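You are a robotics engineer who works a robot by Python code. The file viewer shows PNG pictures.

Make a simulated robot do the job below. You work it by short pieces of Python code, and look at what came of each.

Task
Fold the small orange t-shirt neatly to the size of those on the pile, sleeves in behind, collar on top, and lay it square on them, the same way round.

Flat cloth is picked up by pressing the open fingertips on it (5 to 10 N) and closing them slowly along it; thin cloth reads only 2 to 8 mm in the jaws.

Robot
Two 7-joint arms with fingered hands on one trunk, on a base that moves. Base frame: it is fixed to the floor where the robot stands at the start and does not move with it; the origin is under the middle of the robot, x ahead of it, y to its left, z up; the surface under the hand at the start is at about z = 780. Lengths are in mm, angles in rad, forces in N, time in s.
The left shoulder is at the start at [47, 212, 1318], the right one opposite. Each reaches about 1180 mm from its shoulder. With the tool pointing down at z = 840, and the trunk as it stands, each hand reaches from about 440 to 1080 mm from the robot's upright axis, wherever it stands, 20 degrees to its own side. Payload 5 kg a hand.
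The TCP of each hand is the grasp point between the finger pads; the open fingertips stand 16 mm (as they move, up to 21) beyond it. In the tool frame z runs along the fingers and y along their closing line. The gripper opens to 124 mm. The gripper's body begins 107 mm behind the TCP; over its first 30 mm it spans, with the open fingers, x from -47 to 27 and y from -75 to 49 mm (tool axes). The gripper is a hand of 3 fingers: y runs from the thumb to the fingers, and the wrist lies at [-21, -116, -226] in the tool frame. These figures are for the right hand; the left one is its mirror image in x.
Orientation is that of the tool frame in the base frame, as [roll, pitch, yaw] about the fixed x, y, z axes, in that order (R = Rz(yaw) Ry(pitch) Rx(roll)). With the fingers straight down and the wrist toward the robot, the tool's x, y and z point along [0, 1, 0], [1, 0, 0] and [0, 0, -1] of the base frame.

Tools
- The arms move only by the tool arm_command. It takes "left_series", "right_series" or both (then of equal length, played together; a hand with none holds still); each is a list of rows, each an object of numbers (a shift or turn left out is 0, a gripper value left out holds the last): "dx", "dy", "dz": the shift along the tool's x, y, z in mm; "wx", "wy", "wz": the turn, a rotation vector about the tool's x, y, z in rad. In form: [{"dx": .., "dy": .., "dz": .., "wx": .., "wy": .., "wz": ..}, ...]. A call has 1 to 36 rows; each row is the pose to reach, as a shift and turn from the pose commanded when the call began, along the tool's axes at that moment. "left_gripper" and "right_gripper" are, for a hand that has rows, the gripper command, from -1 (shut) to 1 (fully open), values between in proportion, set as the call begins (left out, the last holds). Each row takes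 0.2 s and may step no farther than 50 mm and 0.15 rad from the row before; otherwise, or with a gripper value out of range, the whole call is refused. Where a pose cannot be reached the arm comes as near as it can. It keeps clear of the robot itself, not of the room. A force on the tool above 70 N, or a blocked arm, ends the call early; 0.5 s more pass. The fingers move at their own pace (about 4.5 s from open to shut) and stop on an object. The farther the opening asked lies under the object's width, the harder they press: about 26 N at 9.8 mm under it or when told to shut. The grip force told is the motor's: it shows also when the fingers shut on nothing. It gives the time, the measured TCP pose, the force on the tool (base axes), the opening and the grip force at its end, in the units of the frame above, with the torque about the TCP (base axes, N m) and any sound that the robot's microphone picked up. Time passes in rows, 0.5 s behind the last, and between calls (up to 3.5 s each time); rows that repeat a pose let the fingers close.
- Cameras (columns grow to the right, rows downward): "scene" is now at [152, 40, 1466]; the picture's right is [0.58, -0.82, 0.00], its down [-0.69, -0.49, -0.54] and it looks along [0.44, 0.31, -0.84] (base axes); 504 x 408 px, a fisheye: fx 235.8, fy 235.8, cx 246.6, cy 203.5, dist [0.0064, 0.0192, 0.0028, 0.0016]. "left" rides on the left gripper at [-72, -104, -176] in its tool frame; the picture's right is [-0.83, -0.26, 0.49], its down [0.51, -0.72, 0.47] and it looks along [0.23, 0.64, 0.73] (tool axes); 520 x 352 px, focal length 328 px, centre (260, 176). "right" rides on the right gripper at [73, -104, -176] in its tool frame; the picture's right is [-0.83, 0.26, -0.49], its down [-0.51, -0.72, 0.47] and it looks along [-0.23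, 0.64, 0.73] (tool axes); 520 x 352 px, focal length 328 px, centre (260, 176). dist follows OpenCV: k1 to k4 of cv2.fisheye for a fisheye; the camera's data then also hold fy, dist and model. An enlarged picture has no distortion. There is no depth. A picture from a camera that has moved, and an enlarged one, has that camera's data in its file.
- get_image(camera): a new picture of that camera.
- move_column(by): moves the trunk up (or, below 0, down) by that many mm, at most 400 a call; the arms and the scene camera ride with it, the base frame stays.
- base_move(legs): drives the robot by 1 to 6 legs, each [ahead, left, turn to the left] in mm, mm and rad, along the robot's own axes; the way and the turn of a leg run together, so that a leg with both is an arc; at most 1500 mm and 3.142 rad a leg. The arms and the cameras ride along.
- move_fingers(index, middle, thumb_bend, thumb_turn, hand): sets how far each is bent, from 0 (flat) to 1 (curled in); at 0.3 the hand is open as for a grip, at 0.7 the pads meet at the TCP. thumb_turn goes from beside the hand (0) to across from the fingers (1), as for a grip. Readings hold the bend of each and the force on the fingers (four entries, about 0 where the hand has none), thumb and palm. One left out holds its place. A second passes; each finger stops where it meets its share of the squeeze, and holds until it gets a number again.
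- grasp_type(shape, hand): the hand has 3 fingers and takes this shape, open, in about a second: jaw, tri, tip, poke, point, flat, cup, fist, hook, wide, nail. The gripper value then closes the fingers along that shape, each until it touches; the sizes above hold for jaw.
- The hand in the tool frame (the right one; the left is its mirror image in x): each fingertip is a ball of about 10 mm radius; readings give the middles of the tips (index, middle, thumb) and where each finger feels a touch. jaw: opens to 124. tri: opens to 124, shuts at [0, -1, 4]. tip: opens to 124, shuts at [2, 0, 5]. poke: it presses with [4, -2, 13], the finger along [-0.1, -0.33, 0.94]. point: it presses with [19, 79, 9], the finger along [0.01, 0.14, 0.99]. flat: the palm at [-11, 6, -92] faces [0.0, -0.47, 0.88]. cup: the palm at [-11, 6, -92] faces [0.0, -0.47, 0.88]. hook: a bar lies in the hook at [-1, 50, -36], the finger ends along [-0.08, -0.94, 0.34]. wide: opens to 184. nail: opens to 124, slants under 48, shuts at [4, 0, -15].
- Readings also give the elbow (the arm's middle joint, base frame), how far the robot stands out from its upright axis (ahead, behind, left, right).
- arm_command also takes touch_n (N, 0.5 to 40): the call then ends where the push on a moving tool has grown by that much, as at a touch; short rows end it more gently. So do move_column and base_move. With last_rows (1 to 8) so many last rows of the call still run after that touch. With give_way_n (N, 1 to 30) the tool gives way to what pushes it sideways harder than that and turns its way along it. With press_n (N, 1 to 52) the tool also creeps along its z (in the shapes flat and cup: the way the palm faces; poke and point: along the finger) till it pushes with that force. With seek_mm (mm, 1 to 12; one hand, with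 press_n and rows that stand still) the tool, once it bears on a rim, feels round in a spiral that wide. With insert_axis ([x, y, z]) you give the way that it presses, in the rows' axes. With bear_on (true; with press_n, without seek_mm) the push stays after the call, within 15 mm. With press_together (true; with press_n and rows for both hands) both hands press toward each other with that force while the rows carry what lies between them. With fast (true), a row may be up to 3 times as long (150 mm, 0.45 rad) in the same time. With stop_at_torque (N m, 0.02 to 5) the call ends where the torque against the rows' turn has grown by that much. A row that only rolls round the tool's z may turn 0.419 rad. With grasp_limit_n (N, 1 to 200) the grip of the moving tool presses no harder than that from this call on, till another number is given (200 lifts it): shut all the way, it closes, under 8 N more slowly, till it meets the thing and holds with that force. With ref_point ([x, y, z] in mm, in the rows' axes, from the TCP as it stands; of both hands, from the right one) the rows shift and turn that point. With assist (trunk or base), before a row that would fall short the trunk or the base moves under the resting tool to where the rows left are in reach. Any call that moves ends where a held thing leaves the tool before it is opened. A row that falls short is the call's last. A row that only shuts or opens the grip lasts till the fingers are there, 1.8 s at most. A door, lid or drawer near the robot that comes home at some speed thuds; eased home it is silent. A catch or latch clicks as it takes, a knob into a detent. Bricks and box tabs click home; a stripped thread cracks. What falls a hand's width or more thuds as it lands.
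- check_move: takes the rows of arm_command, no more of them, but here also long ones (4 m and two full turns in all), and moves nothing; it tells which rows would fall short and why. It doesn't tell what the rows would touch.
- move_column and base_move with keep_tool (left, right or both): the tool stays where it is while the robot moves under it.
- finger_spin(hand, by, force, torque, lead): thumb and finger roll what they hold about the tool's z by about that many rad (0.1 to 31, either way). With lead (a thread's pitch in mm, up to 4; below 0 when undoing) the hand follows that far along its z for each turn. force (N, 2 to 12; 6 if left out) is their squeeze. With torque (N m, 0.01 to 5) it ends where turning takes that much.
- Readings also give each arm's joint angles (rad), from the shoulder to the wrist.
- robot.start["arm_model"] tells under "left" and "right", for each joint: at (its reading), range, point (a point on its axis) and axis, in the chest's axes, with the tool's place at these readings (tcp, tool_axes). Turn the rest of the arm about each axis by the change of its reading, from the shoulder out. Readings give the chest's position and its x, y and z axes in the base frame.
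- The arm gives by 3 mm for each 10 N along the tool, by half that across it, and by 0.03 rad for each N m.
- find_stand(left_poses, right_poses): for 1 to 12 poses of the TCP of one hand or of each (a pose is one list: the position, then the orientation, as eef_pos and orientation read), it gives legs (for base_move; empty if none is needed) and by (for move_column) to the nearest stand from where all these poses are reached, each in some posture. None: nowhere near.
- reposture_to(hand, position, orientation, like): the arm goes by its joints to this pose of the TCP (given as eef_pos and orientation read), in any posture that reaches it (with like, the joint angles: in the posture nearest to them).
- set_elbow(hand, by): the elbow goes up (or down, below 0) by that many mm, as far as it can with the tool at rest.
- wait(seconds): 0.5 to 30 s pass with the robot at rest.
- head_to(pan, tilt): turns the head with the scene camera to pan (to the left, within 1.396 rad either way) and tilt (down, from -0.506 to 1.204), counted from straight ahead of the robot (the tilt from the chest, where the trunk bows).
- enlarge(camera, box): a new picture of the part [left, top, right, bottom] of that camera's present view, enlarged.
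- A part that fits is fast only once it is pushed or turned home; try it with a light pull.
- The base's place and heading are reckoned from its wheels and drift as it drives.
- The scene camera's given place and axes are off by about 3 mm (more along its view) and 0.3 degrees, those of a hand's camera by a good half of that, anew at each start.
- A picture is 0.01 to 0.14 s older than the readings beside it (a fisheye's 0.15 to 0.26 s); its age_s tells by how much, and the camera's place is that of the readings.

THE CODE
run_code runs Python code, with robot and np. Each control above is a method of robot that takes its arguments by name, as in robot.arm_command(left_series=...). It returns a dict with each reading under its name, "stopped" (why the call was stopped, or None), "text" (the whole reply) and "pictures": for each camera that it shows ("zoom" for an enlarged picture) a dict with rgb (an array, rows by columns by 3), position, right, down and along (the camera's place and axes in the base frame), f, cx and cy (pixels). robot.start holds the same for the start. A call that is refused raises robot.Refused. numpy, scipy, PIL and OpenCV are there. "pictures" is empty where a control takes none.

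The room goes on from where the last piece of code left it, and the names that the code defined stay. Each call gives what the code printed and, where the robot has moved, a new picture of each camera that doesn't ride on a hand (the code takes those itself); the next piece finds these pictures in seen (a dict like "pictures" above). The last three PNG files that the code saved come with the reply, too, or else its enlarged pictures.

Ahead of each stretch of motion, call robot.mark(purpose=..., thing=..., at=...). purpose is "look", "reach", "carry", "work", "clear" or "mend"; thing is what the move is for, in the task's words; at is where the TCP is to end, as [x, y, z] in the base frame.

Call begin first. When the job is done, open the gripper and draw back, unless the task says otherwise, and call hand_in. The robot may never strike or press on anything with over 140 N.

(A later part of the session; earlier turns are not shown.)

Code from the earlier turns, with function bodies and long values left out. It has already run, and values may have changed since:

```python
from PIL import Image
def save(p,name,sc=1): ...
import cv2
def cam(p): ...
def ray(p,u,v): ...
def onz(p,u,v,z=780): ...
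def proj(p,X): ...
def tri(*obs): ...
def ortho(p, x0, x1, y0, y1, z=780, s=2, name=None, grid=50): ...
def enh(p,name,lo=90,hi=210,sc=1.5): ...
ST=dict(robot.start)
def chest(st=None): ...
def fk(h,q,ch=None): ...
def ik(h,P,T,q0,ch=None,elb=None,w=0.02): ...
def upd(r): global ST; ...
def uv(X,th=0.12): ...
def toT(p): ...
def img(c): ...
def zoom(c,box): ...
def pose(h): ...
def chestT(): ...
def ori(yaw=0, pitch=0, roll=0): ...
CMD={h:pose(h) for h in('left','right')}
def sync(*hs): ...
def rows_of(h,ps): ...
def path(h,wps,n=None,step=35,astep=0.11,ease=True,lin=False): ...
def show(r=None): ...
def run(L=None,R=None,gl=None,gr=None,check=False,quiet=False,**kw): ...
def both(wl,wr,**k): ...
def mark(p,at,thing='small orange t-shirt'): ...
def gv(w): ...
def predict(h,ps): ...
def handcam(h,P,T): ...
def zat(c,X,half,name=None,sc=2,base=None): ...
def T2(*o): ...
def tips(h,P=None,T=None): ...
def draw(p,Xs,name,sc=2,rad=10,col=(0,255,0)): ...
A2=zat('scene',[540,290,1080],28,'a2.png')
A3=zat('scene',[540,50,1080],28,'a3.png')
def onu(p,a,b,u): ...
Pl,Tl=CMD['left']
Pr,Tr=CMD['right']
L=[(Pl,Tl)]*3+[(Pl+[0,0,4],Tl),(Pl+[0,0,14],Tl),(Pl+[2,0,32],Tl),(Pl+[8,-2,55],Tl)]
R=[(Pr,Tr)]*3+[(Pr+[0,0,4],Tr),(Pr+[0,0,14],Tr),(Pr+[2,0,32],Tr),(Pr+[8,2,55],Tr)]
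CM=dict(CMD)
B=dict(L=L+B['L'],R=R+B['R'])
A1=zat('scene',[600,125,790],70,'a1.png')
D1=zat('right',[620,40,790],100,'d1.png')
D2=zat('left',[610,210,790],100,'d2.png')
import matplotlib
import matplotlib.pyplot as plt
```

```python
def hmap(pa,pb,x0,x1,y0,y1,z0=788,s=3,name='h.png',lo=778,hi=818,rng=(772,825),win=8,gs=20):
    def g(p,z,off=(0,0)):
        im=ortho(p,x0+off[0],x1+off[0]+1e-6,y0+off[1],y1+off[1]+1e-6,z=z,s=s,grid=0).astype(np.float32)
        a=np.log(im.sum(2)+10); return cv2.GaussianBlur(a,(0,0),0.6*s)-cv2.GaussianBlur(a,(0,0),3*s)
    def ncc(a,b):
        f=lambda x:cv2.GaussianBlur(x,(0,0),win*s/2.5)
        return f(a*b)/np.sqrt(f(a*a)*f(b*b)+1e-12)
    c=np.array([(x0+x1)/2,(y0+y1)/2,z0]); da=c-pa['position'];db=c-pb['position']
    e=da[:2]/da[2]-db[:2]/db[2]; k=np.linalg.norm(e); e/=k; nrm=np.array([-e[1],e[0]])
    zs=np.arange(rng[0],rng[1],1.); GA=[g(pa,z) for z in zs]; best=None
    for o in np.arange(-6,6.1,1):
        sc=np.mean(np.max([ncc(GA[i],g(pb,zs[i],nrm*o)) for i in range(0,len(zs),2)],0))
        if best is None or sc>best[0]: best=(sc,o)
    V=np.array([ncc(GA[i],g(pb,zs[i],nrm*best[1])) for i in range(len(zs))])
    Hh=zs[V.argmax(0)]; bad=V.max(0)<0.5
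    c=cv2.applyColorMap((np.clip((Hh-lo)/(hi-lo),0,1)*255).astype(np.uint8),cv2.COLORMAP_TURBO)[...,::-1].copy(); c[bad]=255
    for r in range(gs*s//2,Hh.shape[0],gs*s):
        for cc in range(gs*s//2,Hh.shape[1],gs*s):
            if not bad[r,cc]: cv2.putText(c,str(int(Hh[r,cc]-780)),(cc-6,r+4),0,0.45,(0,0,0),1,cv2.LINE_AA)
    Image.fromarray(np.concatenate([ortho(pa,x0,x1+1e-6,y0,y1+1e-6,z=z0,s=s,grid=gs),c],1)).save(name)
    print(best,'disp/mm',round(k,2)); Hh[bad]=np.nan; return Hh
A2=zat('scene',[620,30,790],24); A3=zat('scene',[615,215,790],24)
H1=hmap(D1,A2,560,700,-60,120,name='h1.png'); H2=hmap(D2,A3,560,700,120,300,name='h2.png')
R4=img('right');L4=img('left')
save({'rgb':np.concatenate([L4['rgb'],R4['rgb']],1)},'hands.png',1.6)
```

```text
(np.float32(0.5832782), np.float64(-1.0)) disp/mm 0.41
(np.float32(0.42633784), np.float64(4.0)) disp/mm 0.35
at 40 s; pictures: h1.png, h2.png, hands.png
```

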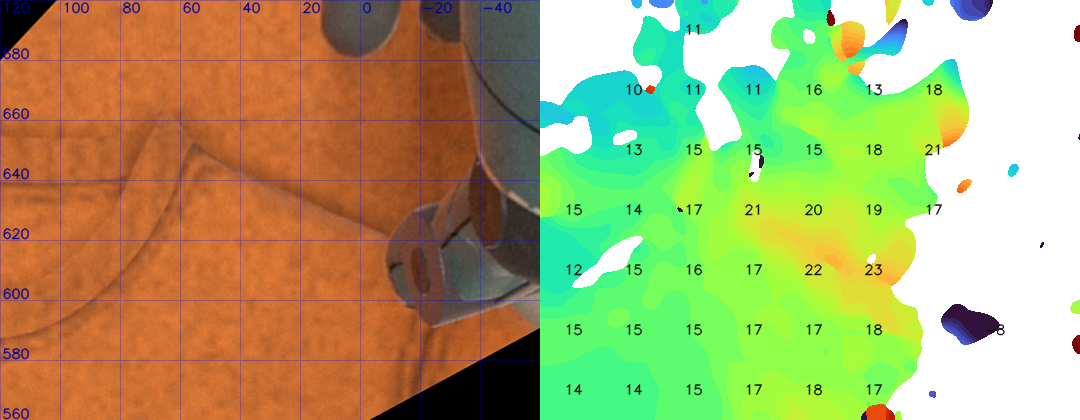

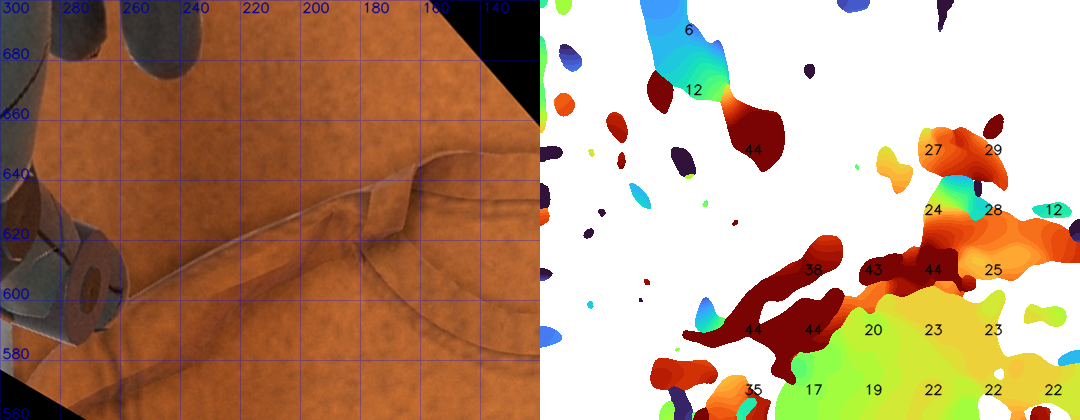

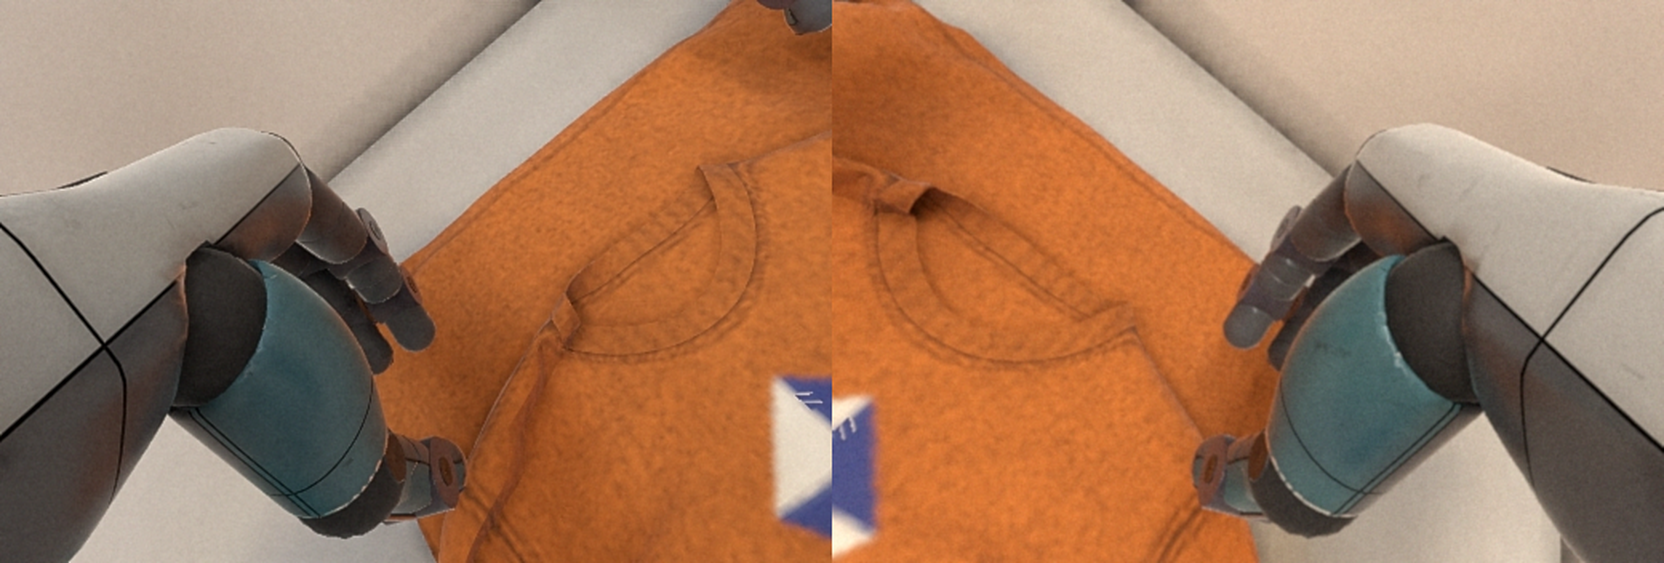

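```python
E1=zat('right',[625,125,790],130); E2=zat('left',[625,125,790],130)
H1=hmap(E1,E2,540,720,0,240,name='h1.png',s=3,gs=20)
save(E1,'e1.png',2);save(E2,'e2.png',2)
```

```text
(np.float32(0.44424775), np.float64(-6.0)) disp/mm 0.49
at 40 s; pictures: h1.png, e1.png, e2.png
```

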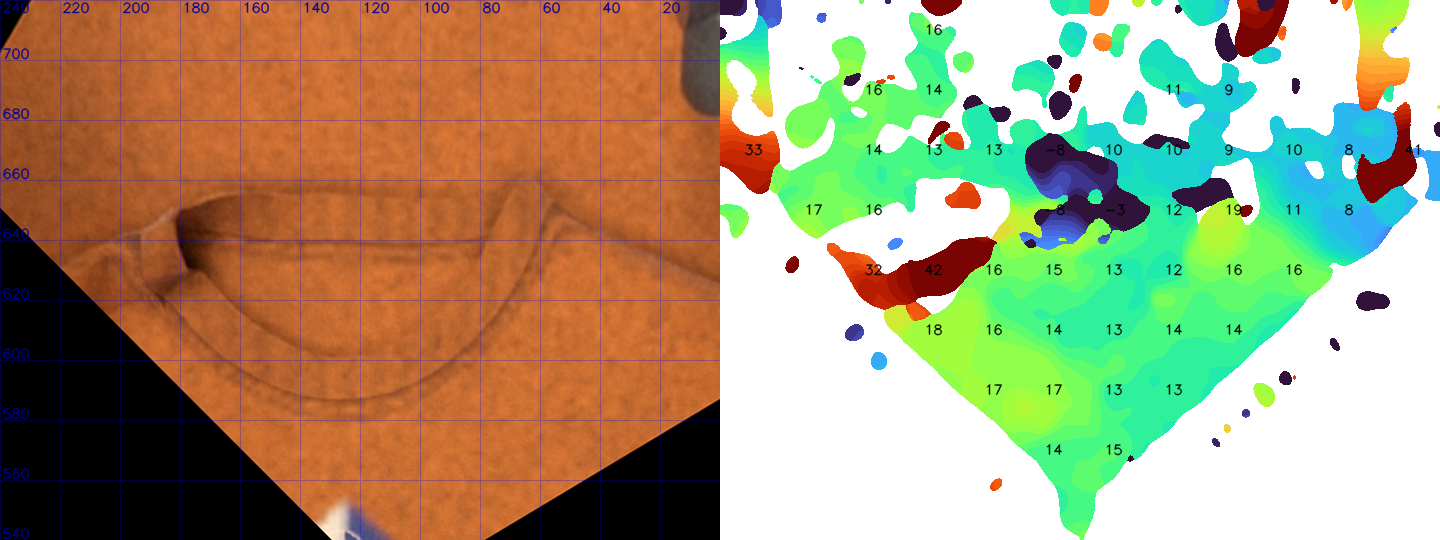

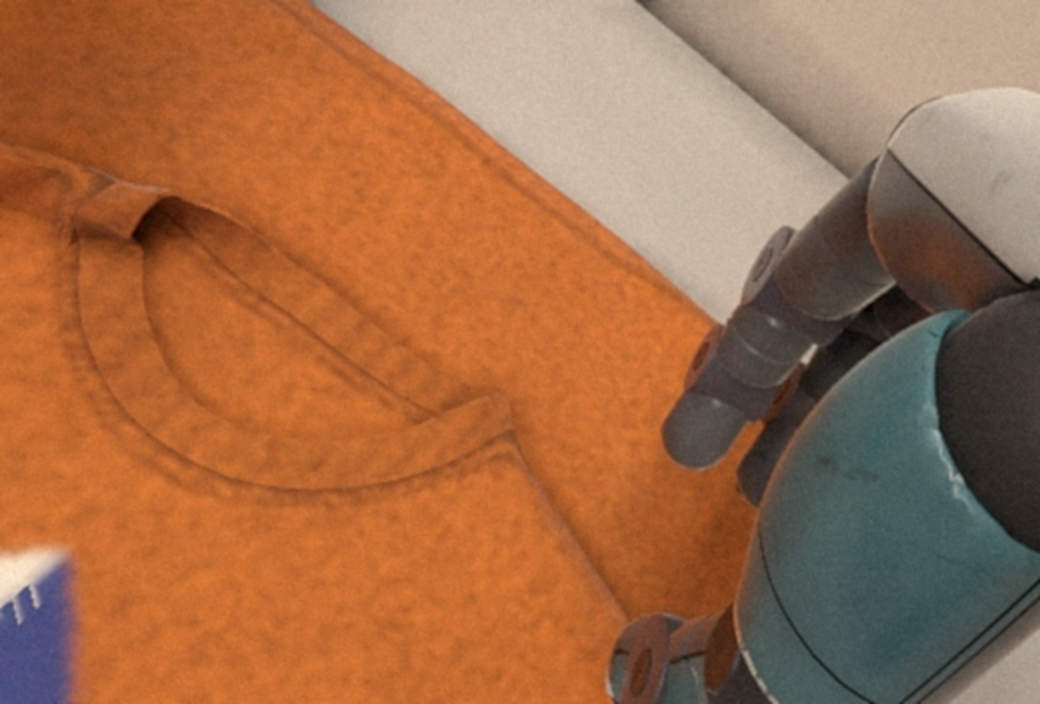

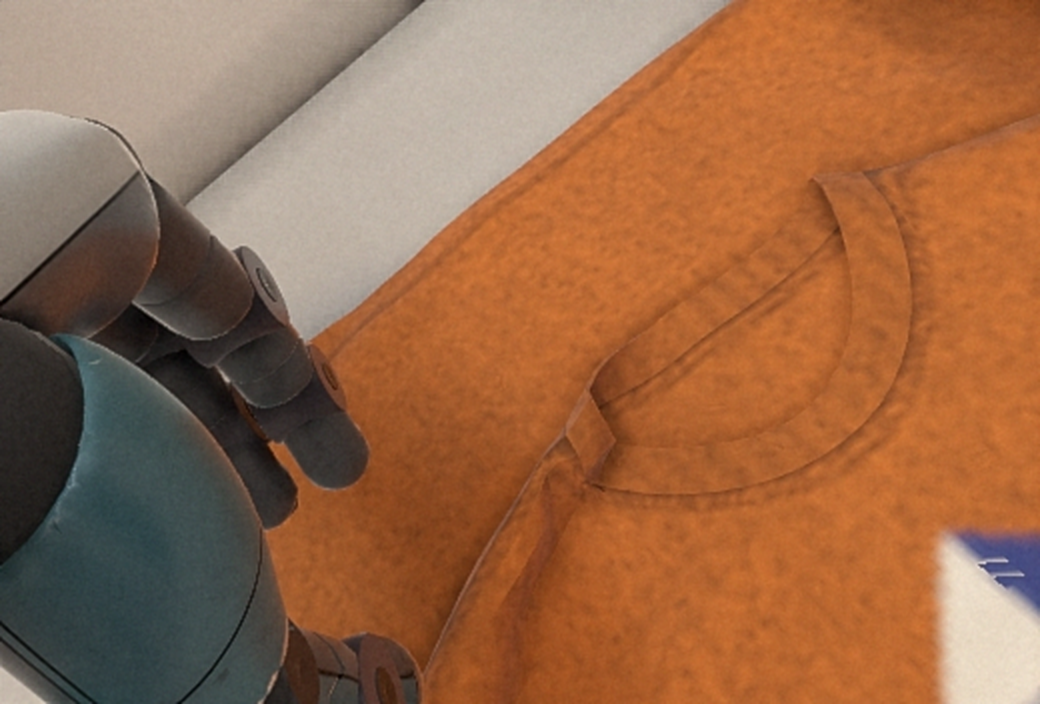

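```python
OL=ori(-6); OR=ori(0,2)
mark('reach',[632,22,800])
B=both([([611,226,825],OL),([611,226,802],OL)],[([632,22,828],OR),([632,22,806],OR)],step=16)
r=run(**B,quiet=True)
r=run(R=path('right',[[632,22,792]],step=1.5,ease=False),touch_n=2)
print(tips('right'),tips('left'))
D1=zat('right',pose('right')[0],70,'d1.png'); D2=zat('left',pose('left')[0],70,'d2.png')
```

```text
t 43.0 stopped stopped in row 5 (right hand): the force on the tool changed by as much as was asked; the commanded pose now lies on the row's line, as far along as the tool got | ["right joints allow a turn about the tool's z of: [1.047, -3.491]", "stopped in row 5 (right hand): the force on the tool changed by as much as was asked; the commanded pose now lies on the row's line, as far along as the tool got"]
left P [610.1 225.  802.4] cmd [610.4 224.8 802.4] aerr 0.0 w 40.6 gf 0.1 F [ 0.2 -0.2  0.2] elb [208.4 586.5 952.7] q [0.96, 0.271, -0.885, 1.604, 0.199, -1.342, 0.791]
right P [631.4  22.2 803.1] cmd [631.4  22.2 803.1] aerr 0.0 w 39.3 gf 0.1 F [0.3 0.3 1.8] elb [ 90.5 -85.2 900. ] q [0.668, 0.332, -0.211, 1.674, 0.25, -1.26, 0.23]
[[660.7  30.8 799. ]
 [661.    5.8 798.9]
 [600.7  21.9 797.1]] [[637.3 214.7 796.6]
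 [641.7 237.8 797.6]
 [579.2 228.3 799.6]]
at 43 s; pictures: scene, d1.png, d2.png
```

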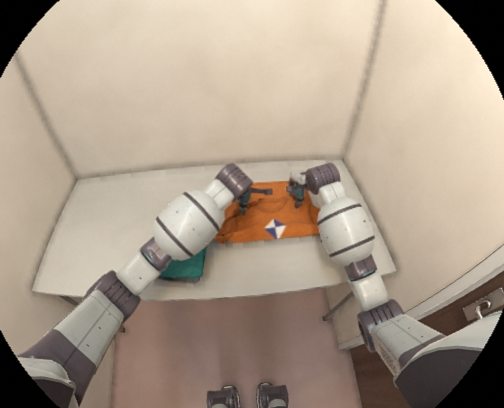

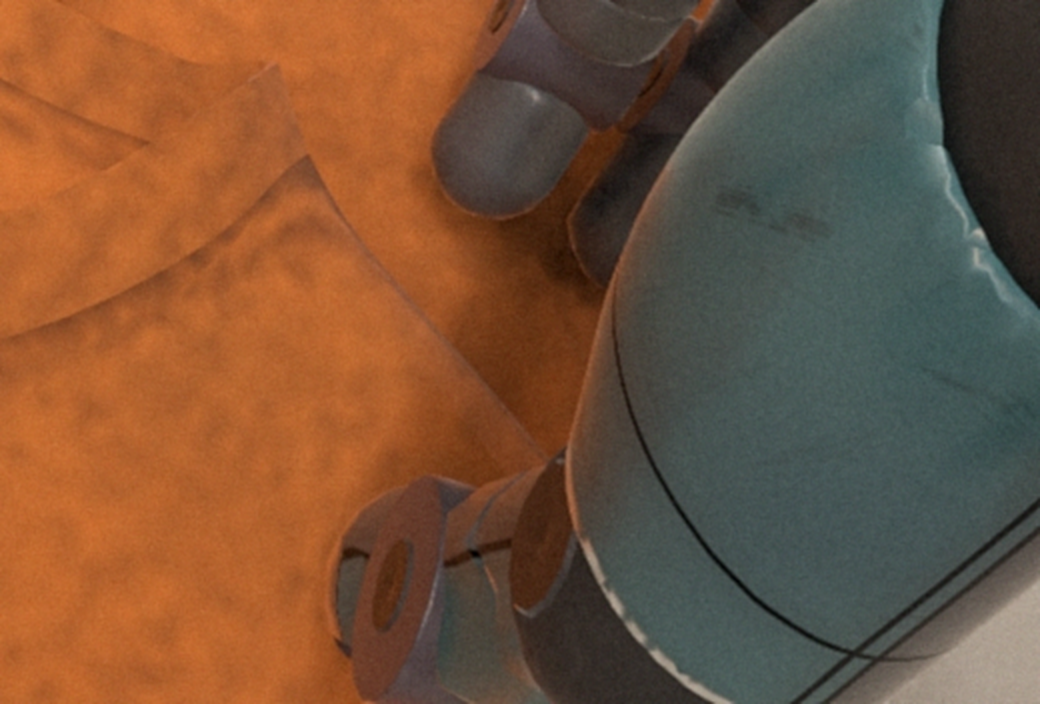

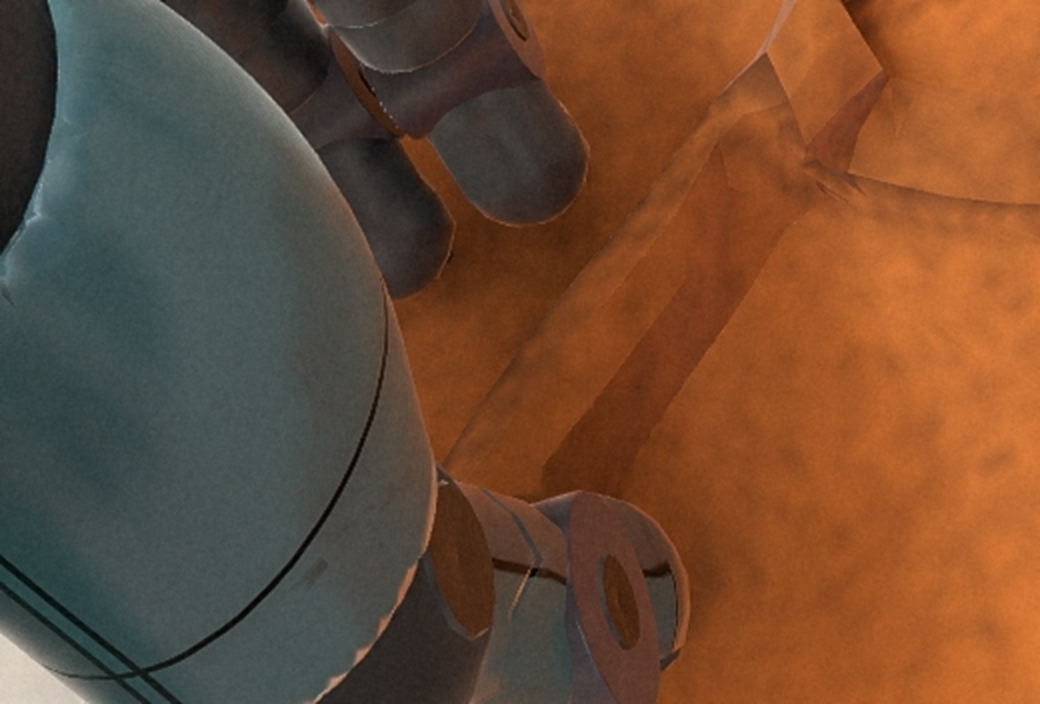

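```python
mark('work',[612,22,802])
OR=ori(0,-1)
R=[(np.array([631.4-19*min(1,(i+1)/7),22,801.6+0.8*min(1,(i+1)/7)]),OR) for i in range(11)]
L=[(np.array([609,225,802.4]),OL)]*11
r=run(L=L,R=R,gl=-1,gr=-1)
print(ST['left_fingertips'],ST['right_fingertips'])
B=both([([606,225,825],OL),([585,226,865],OL)],[([610,22,825],OR),([590,21,865],OR)],step=16)
r=run(**B)
print(ST['left_fingertips'],ST['right_fingertips'])
A1=zat('scene',[600,125,810],60,'a1.png')
R4=img('right');L4=img('left')
save({'rgb':np.concatenate([L4['rgb'],R4['rgb']],1)},'hands.png',1.6)
```

```text
t 45.8 stopped None | ["left joints allow a turn about the tool's z of: [3.665, -1.571]", "right joints allow a turn about the tool's z of: [1.047, -3.491]"]
left P [609.  225.3 802.6] cmd [609.  225.  802.4] aerr 0.003 w 0.0 gf 25.6 F [ 0.3 -0.2  0.4] elb [207.5 587.7 952.1] q [0.958, 0.272, -0.885, 1.609, 0.199, -1.344, 0.791]
right P [612.3  21.7 803.2] cmd [612.4  22.  802.4] aerr 0.005 w 0.0 gf 26.5 F [-0.5  0.6  2.9] elb [ 86.2 -88.8 900.1] q [0.66, 0.34, -0.208, 1.7, 0.272, -1.328, 0.234]
[[-8.6, 4.1, 5.2], [17.1, -1.2, 2.7], [2.3, -5.3, 2.0]] [[10.6, 6.6, 6.3], [-16.2, 4.0, 3.7], [0.4, -11.0, 4.2]]
t 47.5 stopped None | ["left joints allow a turn about the tool's z of: [3.84, -1.222]", "right joints allow a turn about the tool's z of: [1.047, -3.665]"]
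left P [584.7 226.3 865.7] cmd [585. 226. 865.] aerr 0.004 w 0.0 gf 2.7 F [0.2 0.2 0. ] elb [212.5 595.1 958. ] q [0.972, 0.286, -0.855, 1.752, 0.222, -1.487, 0.792]
right P [590.3  20.9 864.2] cmd [590.  21. 865.] aerr 0.007 w 0.0 gf 25.8 F [ 0.4  0.2 -0.4] elb [  87.8 -101.1  904.9] q [0.667, 0.365, -0.185, 1.836, 0.298, -1.466, 0.255]
[[-9.4, 6.9, 6.3], [14.8, 5.8, 3.9], [0.8, -7.2, 3.5]] [[8.3, 8.2, 6.0], [-16.2, 4.0, 3.7], [0.5, -9.6, 3.9]]
at 48 s; pictures: scene, a1.png, hands.png
```

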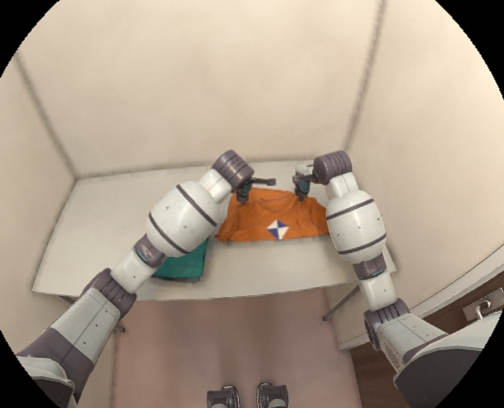

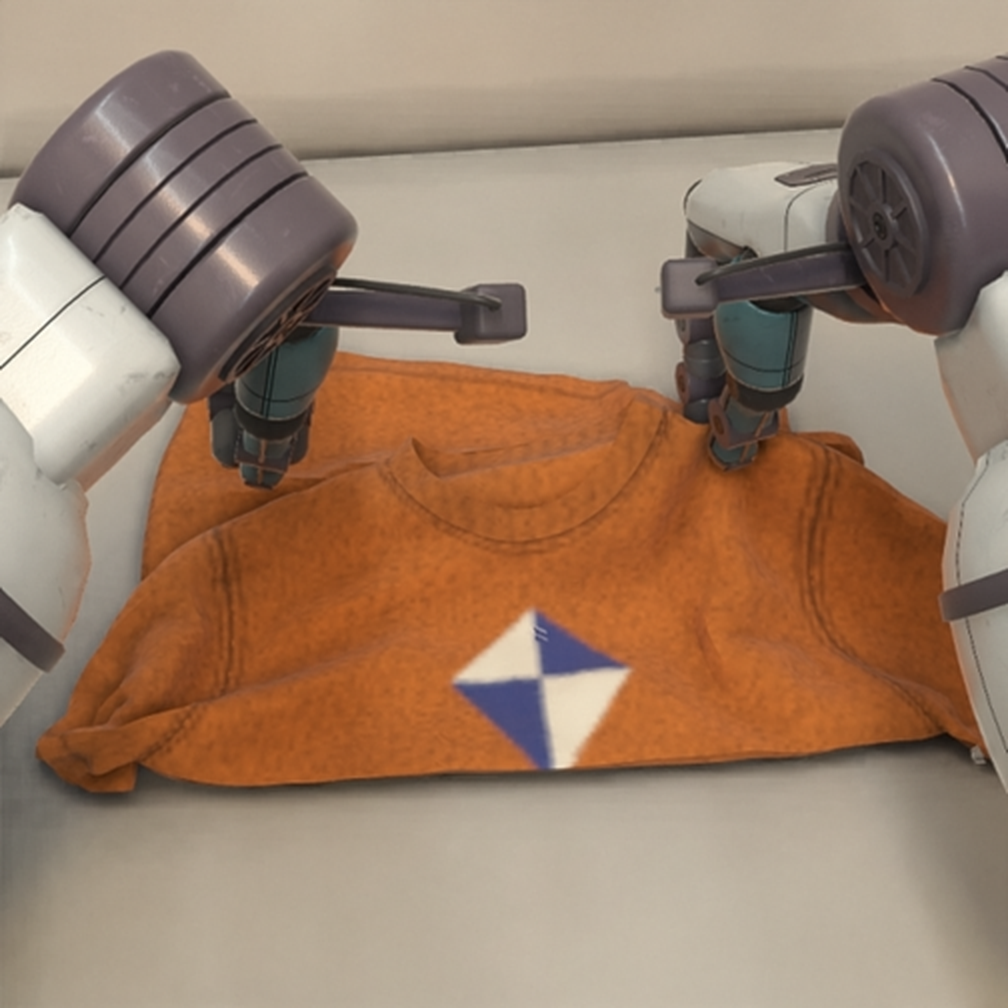

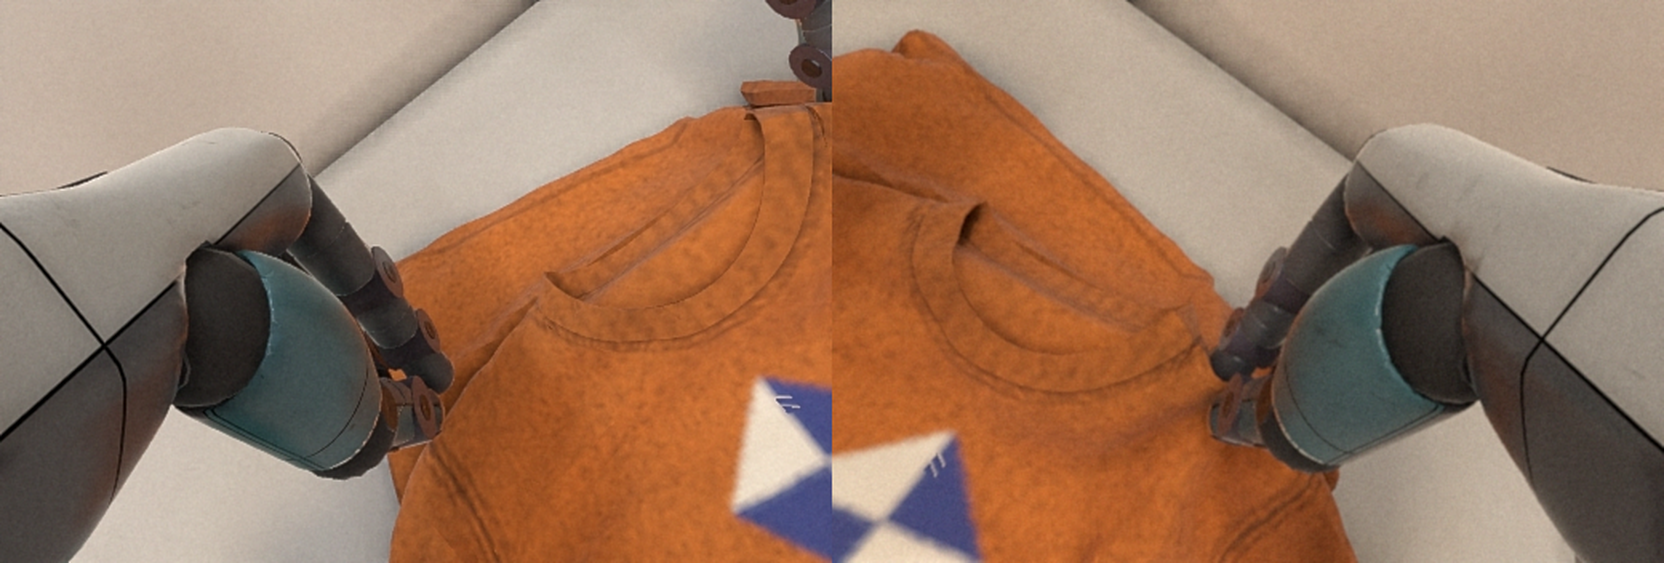

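```python
E1=zat('right',[610,170,820],110,'e1.png'); E2=zat('left',[610,190,820],110,'e2.png')
A3=zat('scene',[600,200,820],26,'a3.png')
```

```text
at 48 s; pictures: e1.png, e2.png, a3.png
```

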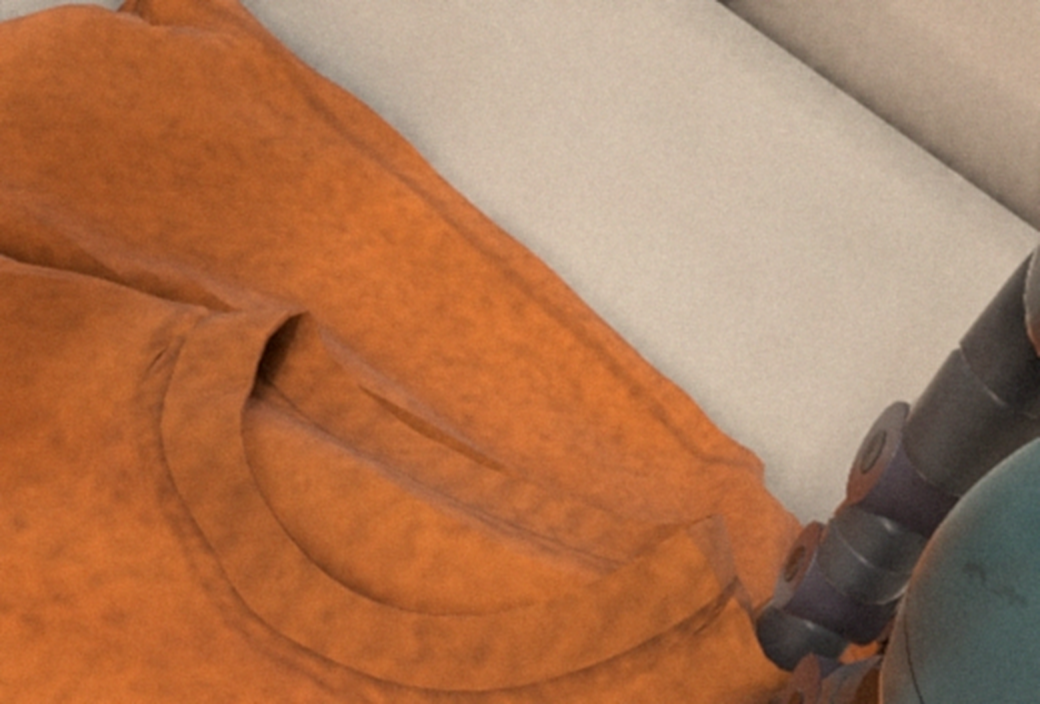

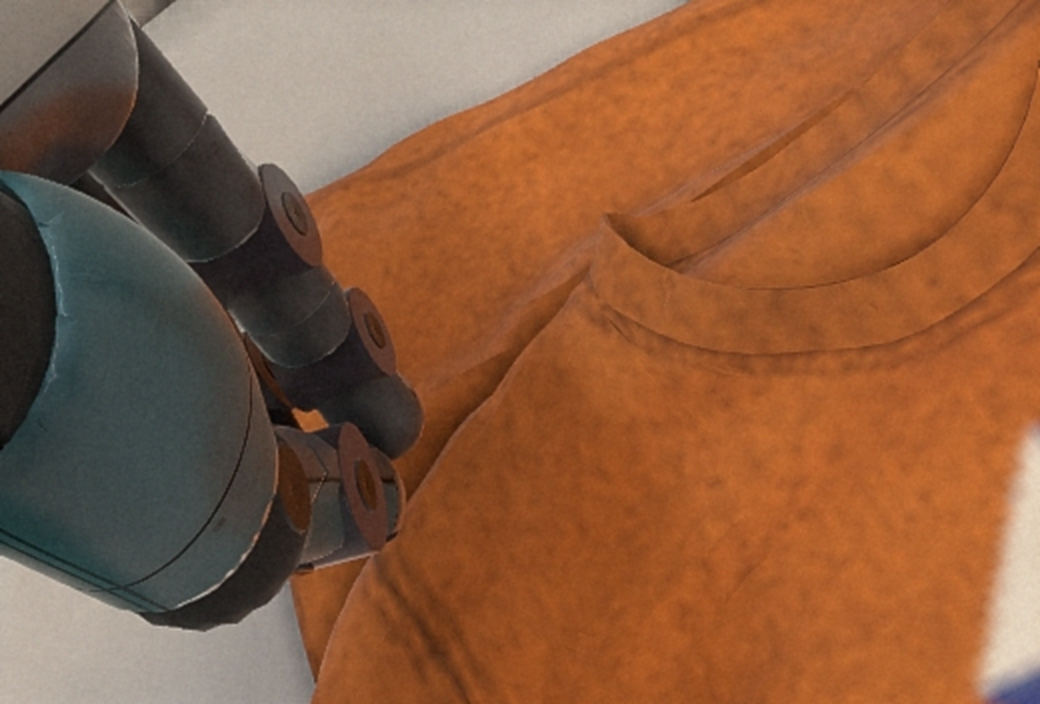

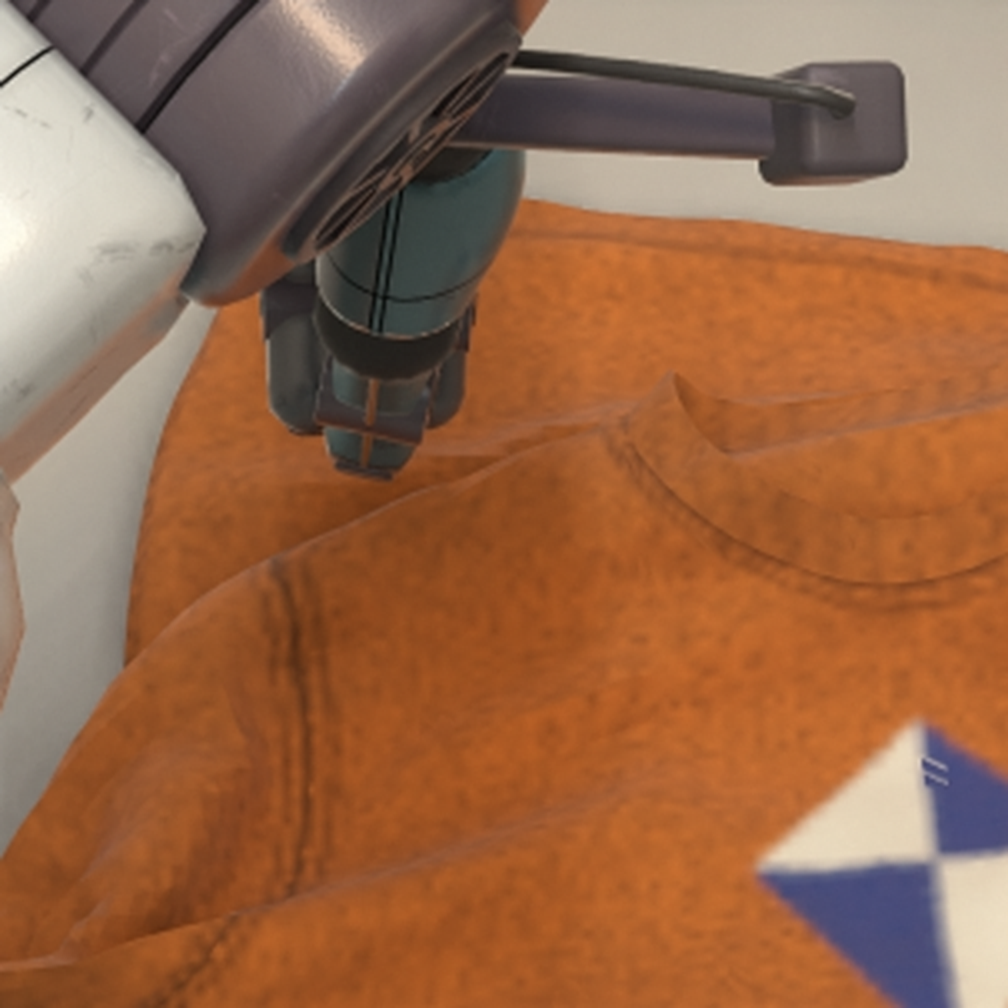

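```python
mark('mend',[628,22,812])
B=both([([640,255,880],ori(-8))],[([612,22,838],OR),([630,22,812],OR)],step=18)
r=run(**B,gl=gv(60),quiet=True)
Pr,Tr=CMD['right']; R=[(Pr,Tr)]*3+[(Pr+[0,0,4],Tr),(Pr+[0,0,14],Tr),(Pr+[2,0,32],Tr),(Pr+[8,-4,52],Tr),(Pr+[20,-14,66],Tr),(Pr+[32,-26,70],Tr),(Pr+[38,-32,70],Tr)]
L=path('left',[([700,280,870],ori(-8))],n=len(R))
r=run(L=L,R=R,gr=gv(60))
A1=zat('scene',[640,125,790],66,'a1.png')
O=ortho(A1,420,820,-150,400,z=784,s=2,name='o1.png')
R4=img('right');L4=img('left')
save({'rgb':np.concatenate([L4['rgb'],R4['rgb']],1)},'hands.png',1.6)
```

```text
t 51.6 stopped None | ["left joints allow a turn about the tool's z of: [2.094, -2.269]", "right joints allow a turn about the tool's z of: [3.316, -3.142]"]
left P [700.6 281.  871. ] cmd [700.6 281.  871. ] aerr 0.0 w 59.7 gf 0.0 F [0.3 0.3 0.2] elb [ 259.   597.6 1003. ] q [1.108, 0.291, -0.799, 1.468, 0.367, -1.314, 0.614]
right P [668.7 -10.2 881.8] cmd [668. -10. 882.] aerr 0.005 w 59.7 gf 0.1 F [-0.  -0.1 -0.3] elb [152.3 -98.6 939.2] q [0.831, 0.358, -0.185, 1.616, 0.339, -1.419, 0.182]
at 52 s; pictures: scene, a1.png, o1.png, hands.png
```

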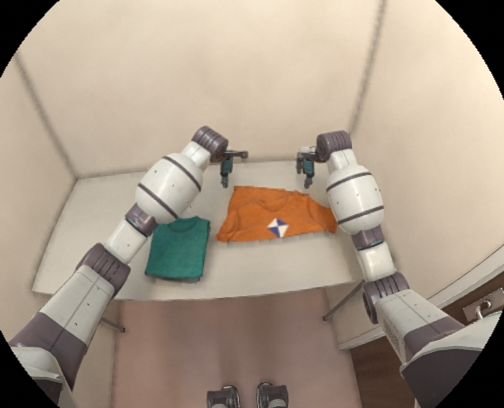

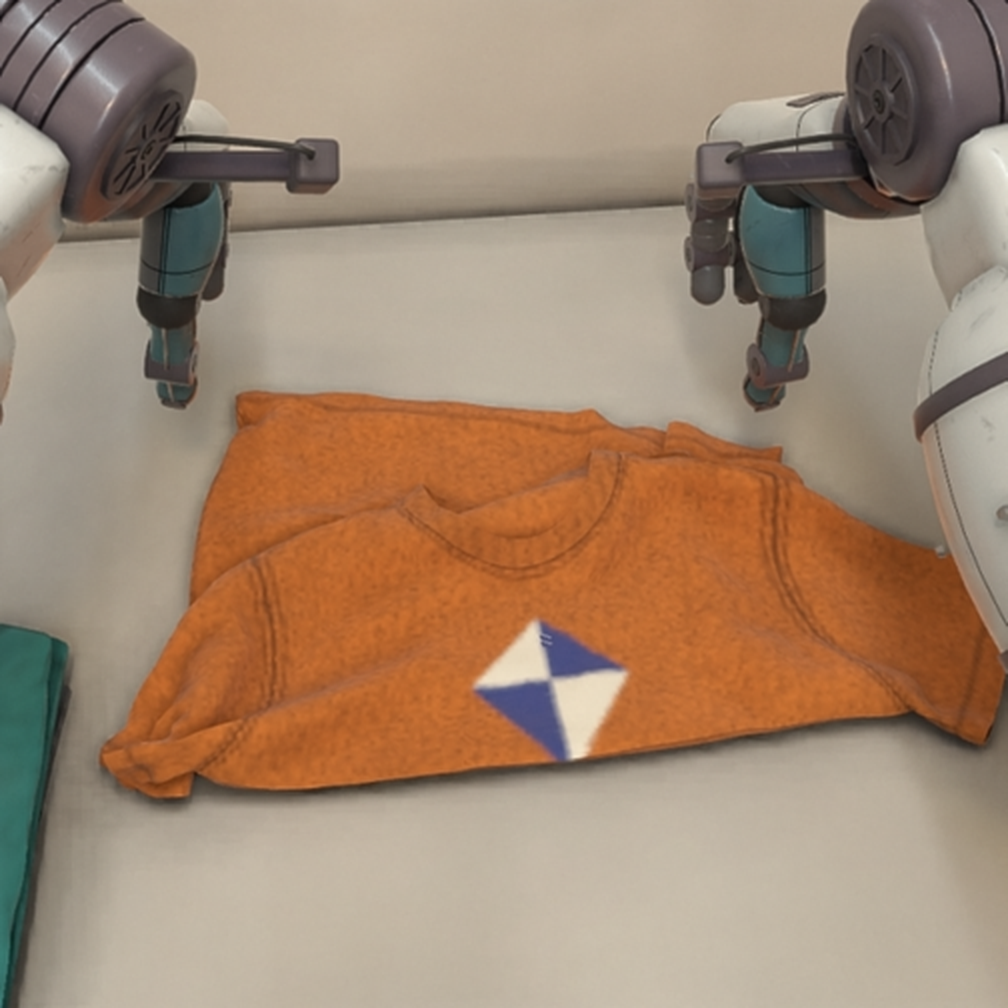

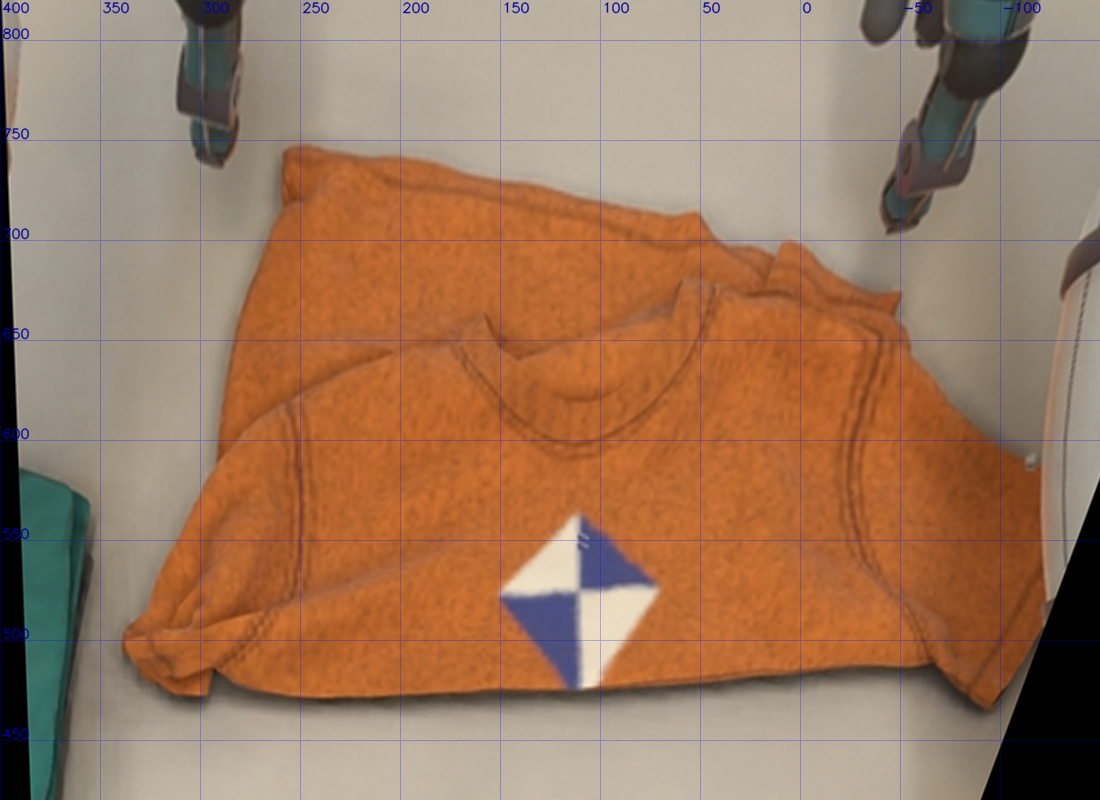

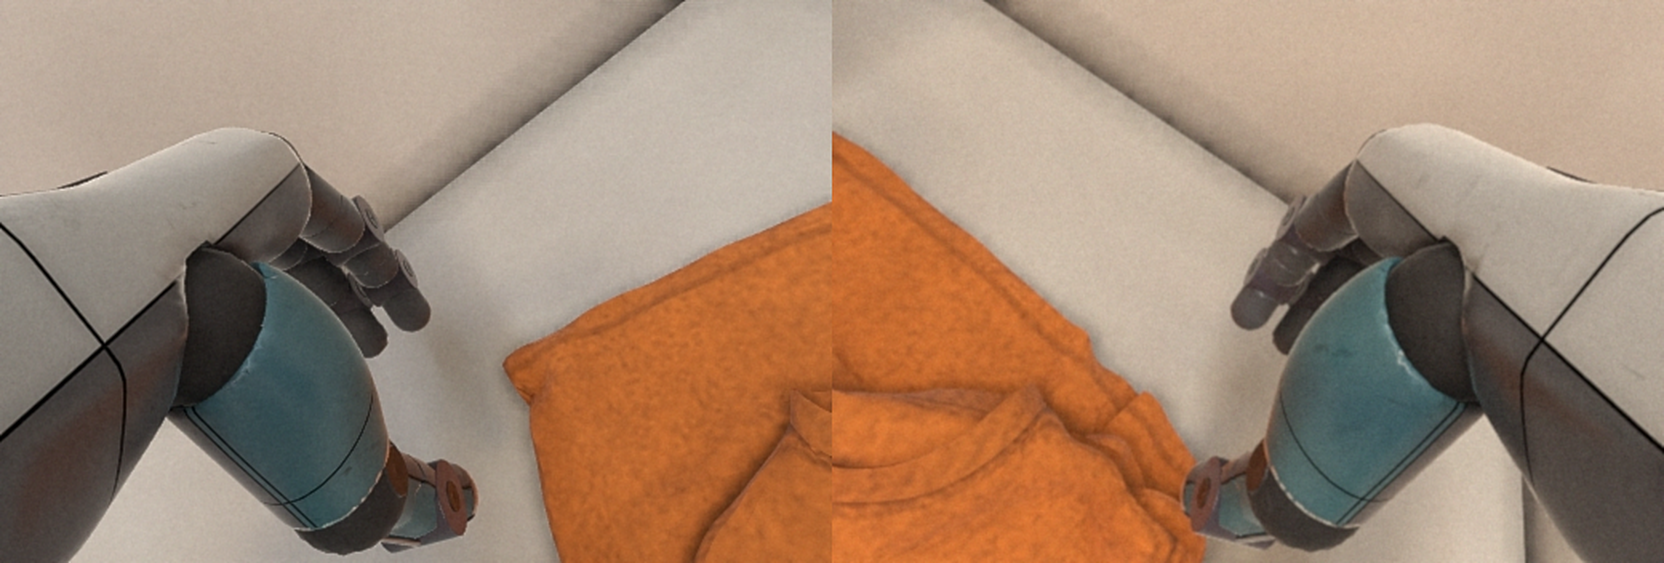

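```python
E1=zat('right',[665,-20,790],60,'e1.png'); E2=zat('left',[725,245,790],60,'e2.png')
A3=zat('scene',[665,-20,790],18,'a3.png')
```

```text
at 52 s; pictures: e1.png, e2.png, a3.png
```

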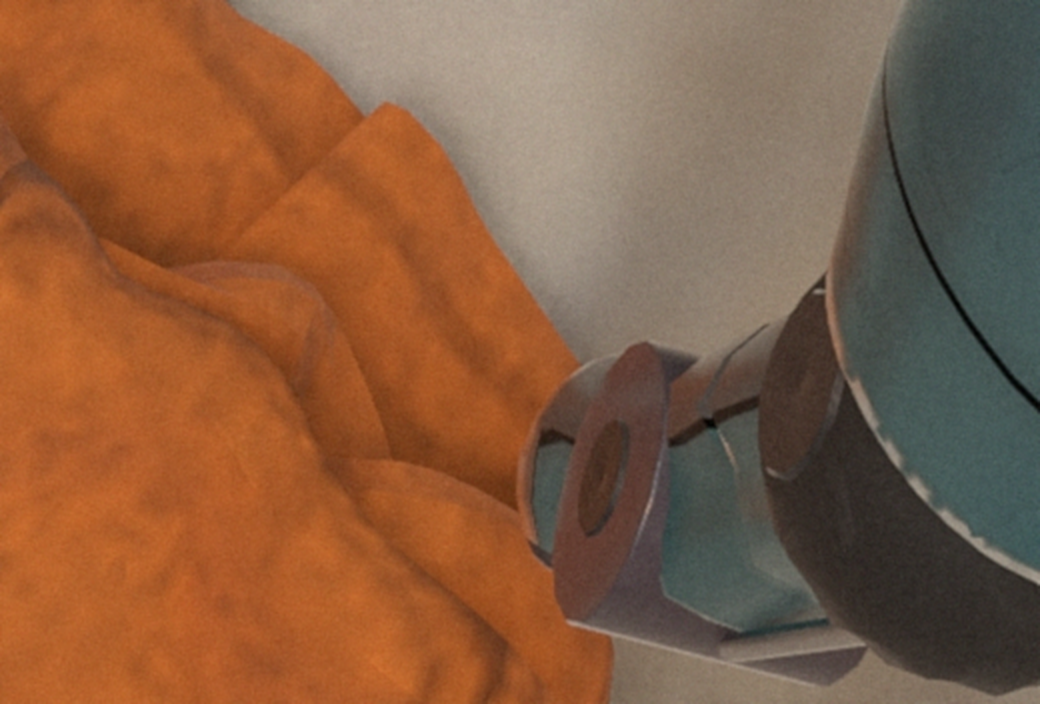

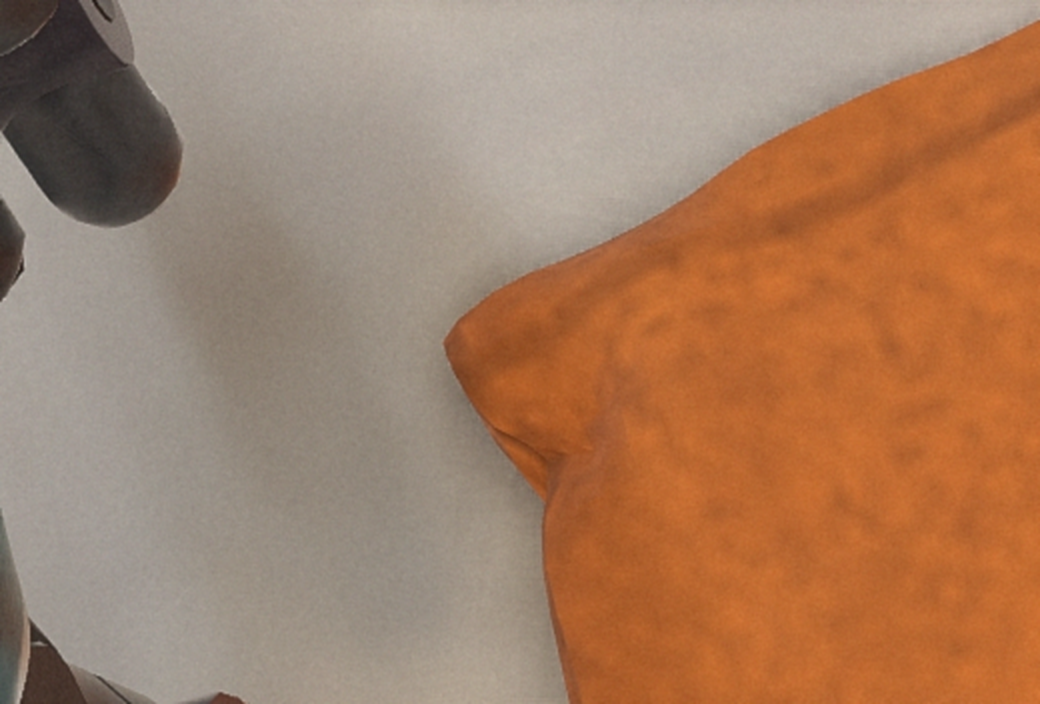

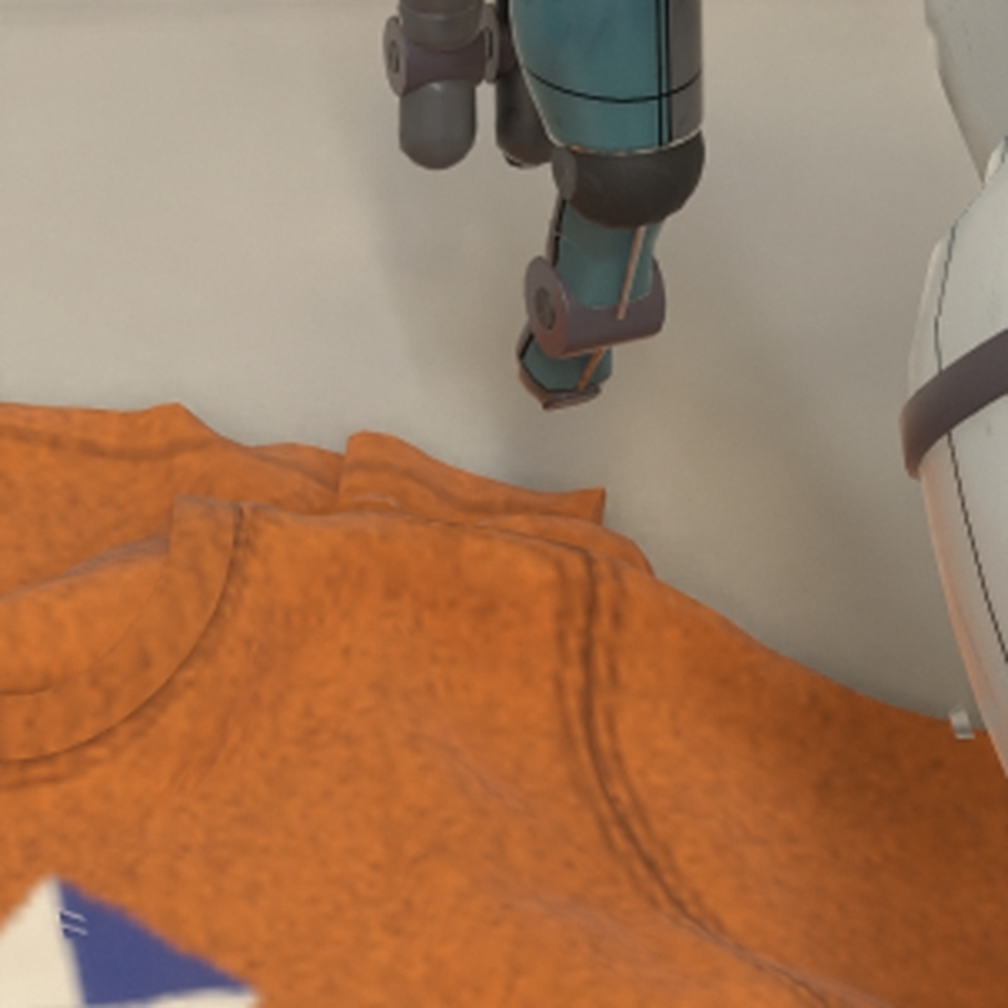

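```python
print('pleat',T2((E1,388,103),(A3,358,433)))
print('armhole',T2((E1,505,660),(A3,590,552)))
print('collar seam',T2((E1,20,165),(A3,240,507)))
print('fold',T2((E1,300,275),(A3,390,500)))
print('fold2',T2((E1,610,650),(A3,645,555)))
print('corner',onz(A3,605/2,489/2,785))
print('hem pts',onz(E1,580/2,362/2,785),onz(E1,470/2,195/2,790))
print('left corner',onz(E2,445/2,345/2,790),onz(E2,548/2,495/2,786),onz(E2,750/2,150/2,790))
H1=hmap(E1,A3,600,710,-70,60,z0=795,name='h1.png',s=5,gs=10,rng=(776,840),hi=835,win=6)
```

```text
pleat (array([684.8,  13.1, 798.6]), [1.3, 1.3])
armhole (array([620.1, -24.5, 819.5]), [1.4, 1.4])
collar seam (array([648.1,  53.6, 814.4]), [1.7, 1.7])
fold (array([654.1,  14.6, 806.5]), [2.3, 2.3])
fold2 (array([629.3, -42.9, 806.4]), [1.9, 1.9])
corner [671.9 -51.3 785. ]
hem pts [669.2 -31.1 785. ] [682.3  -4.3 790. ]
left corner [732.9 254.2 790. ] [706.2 254.  786. ] [729.8 201.3 790. ]
(np.float32(0.51484436), np.float64(-1.0)) disp/mm 0.59
at 52 s; pictures: h1.png
```

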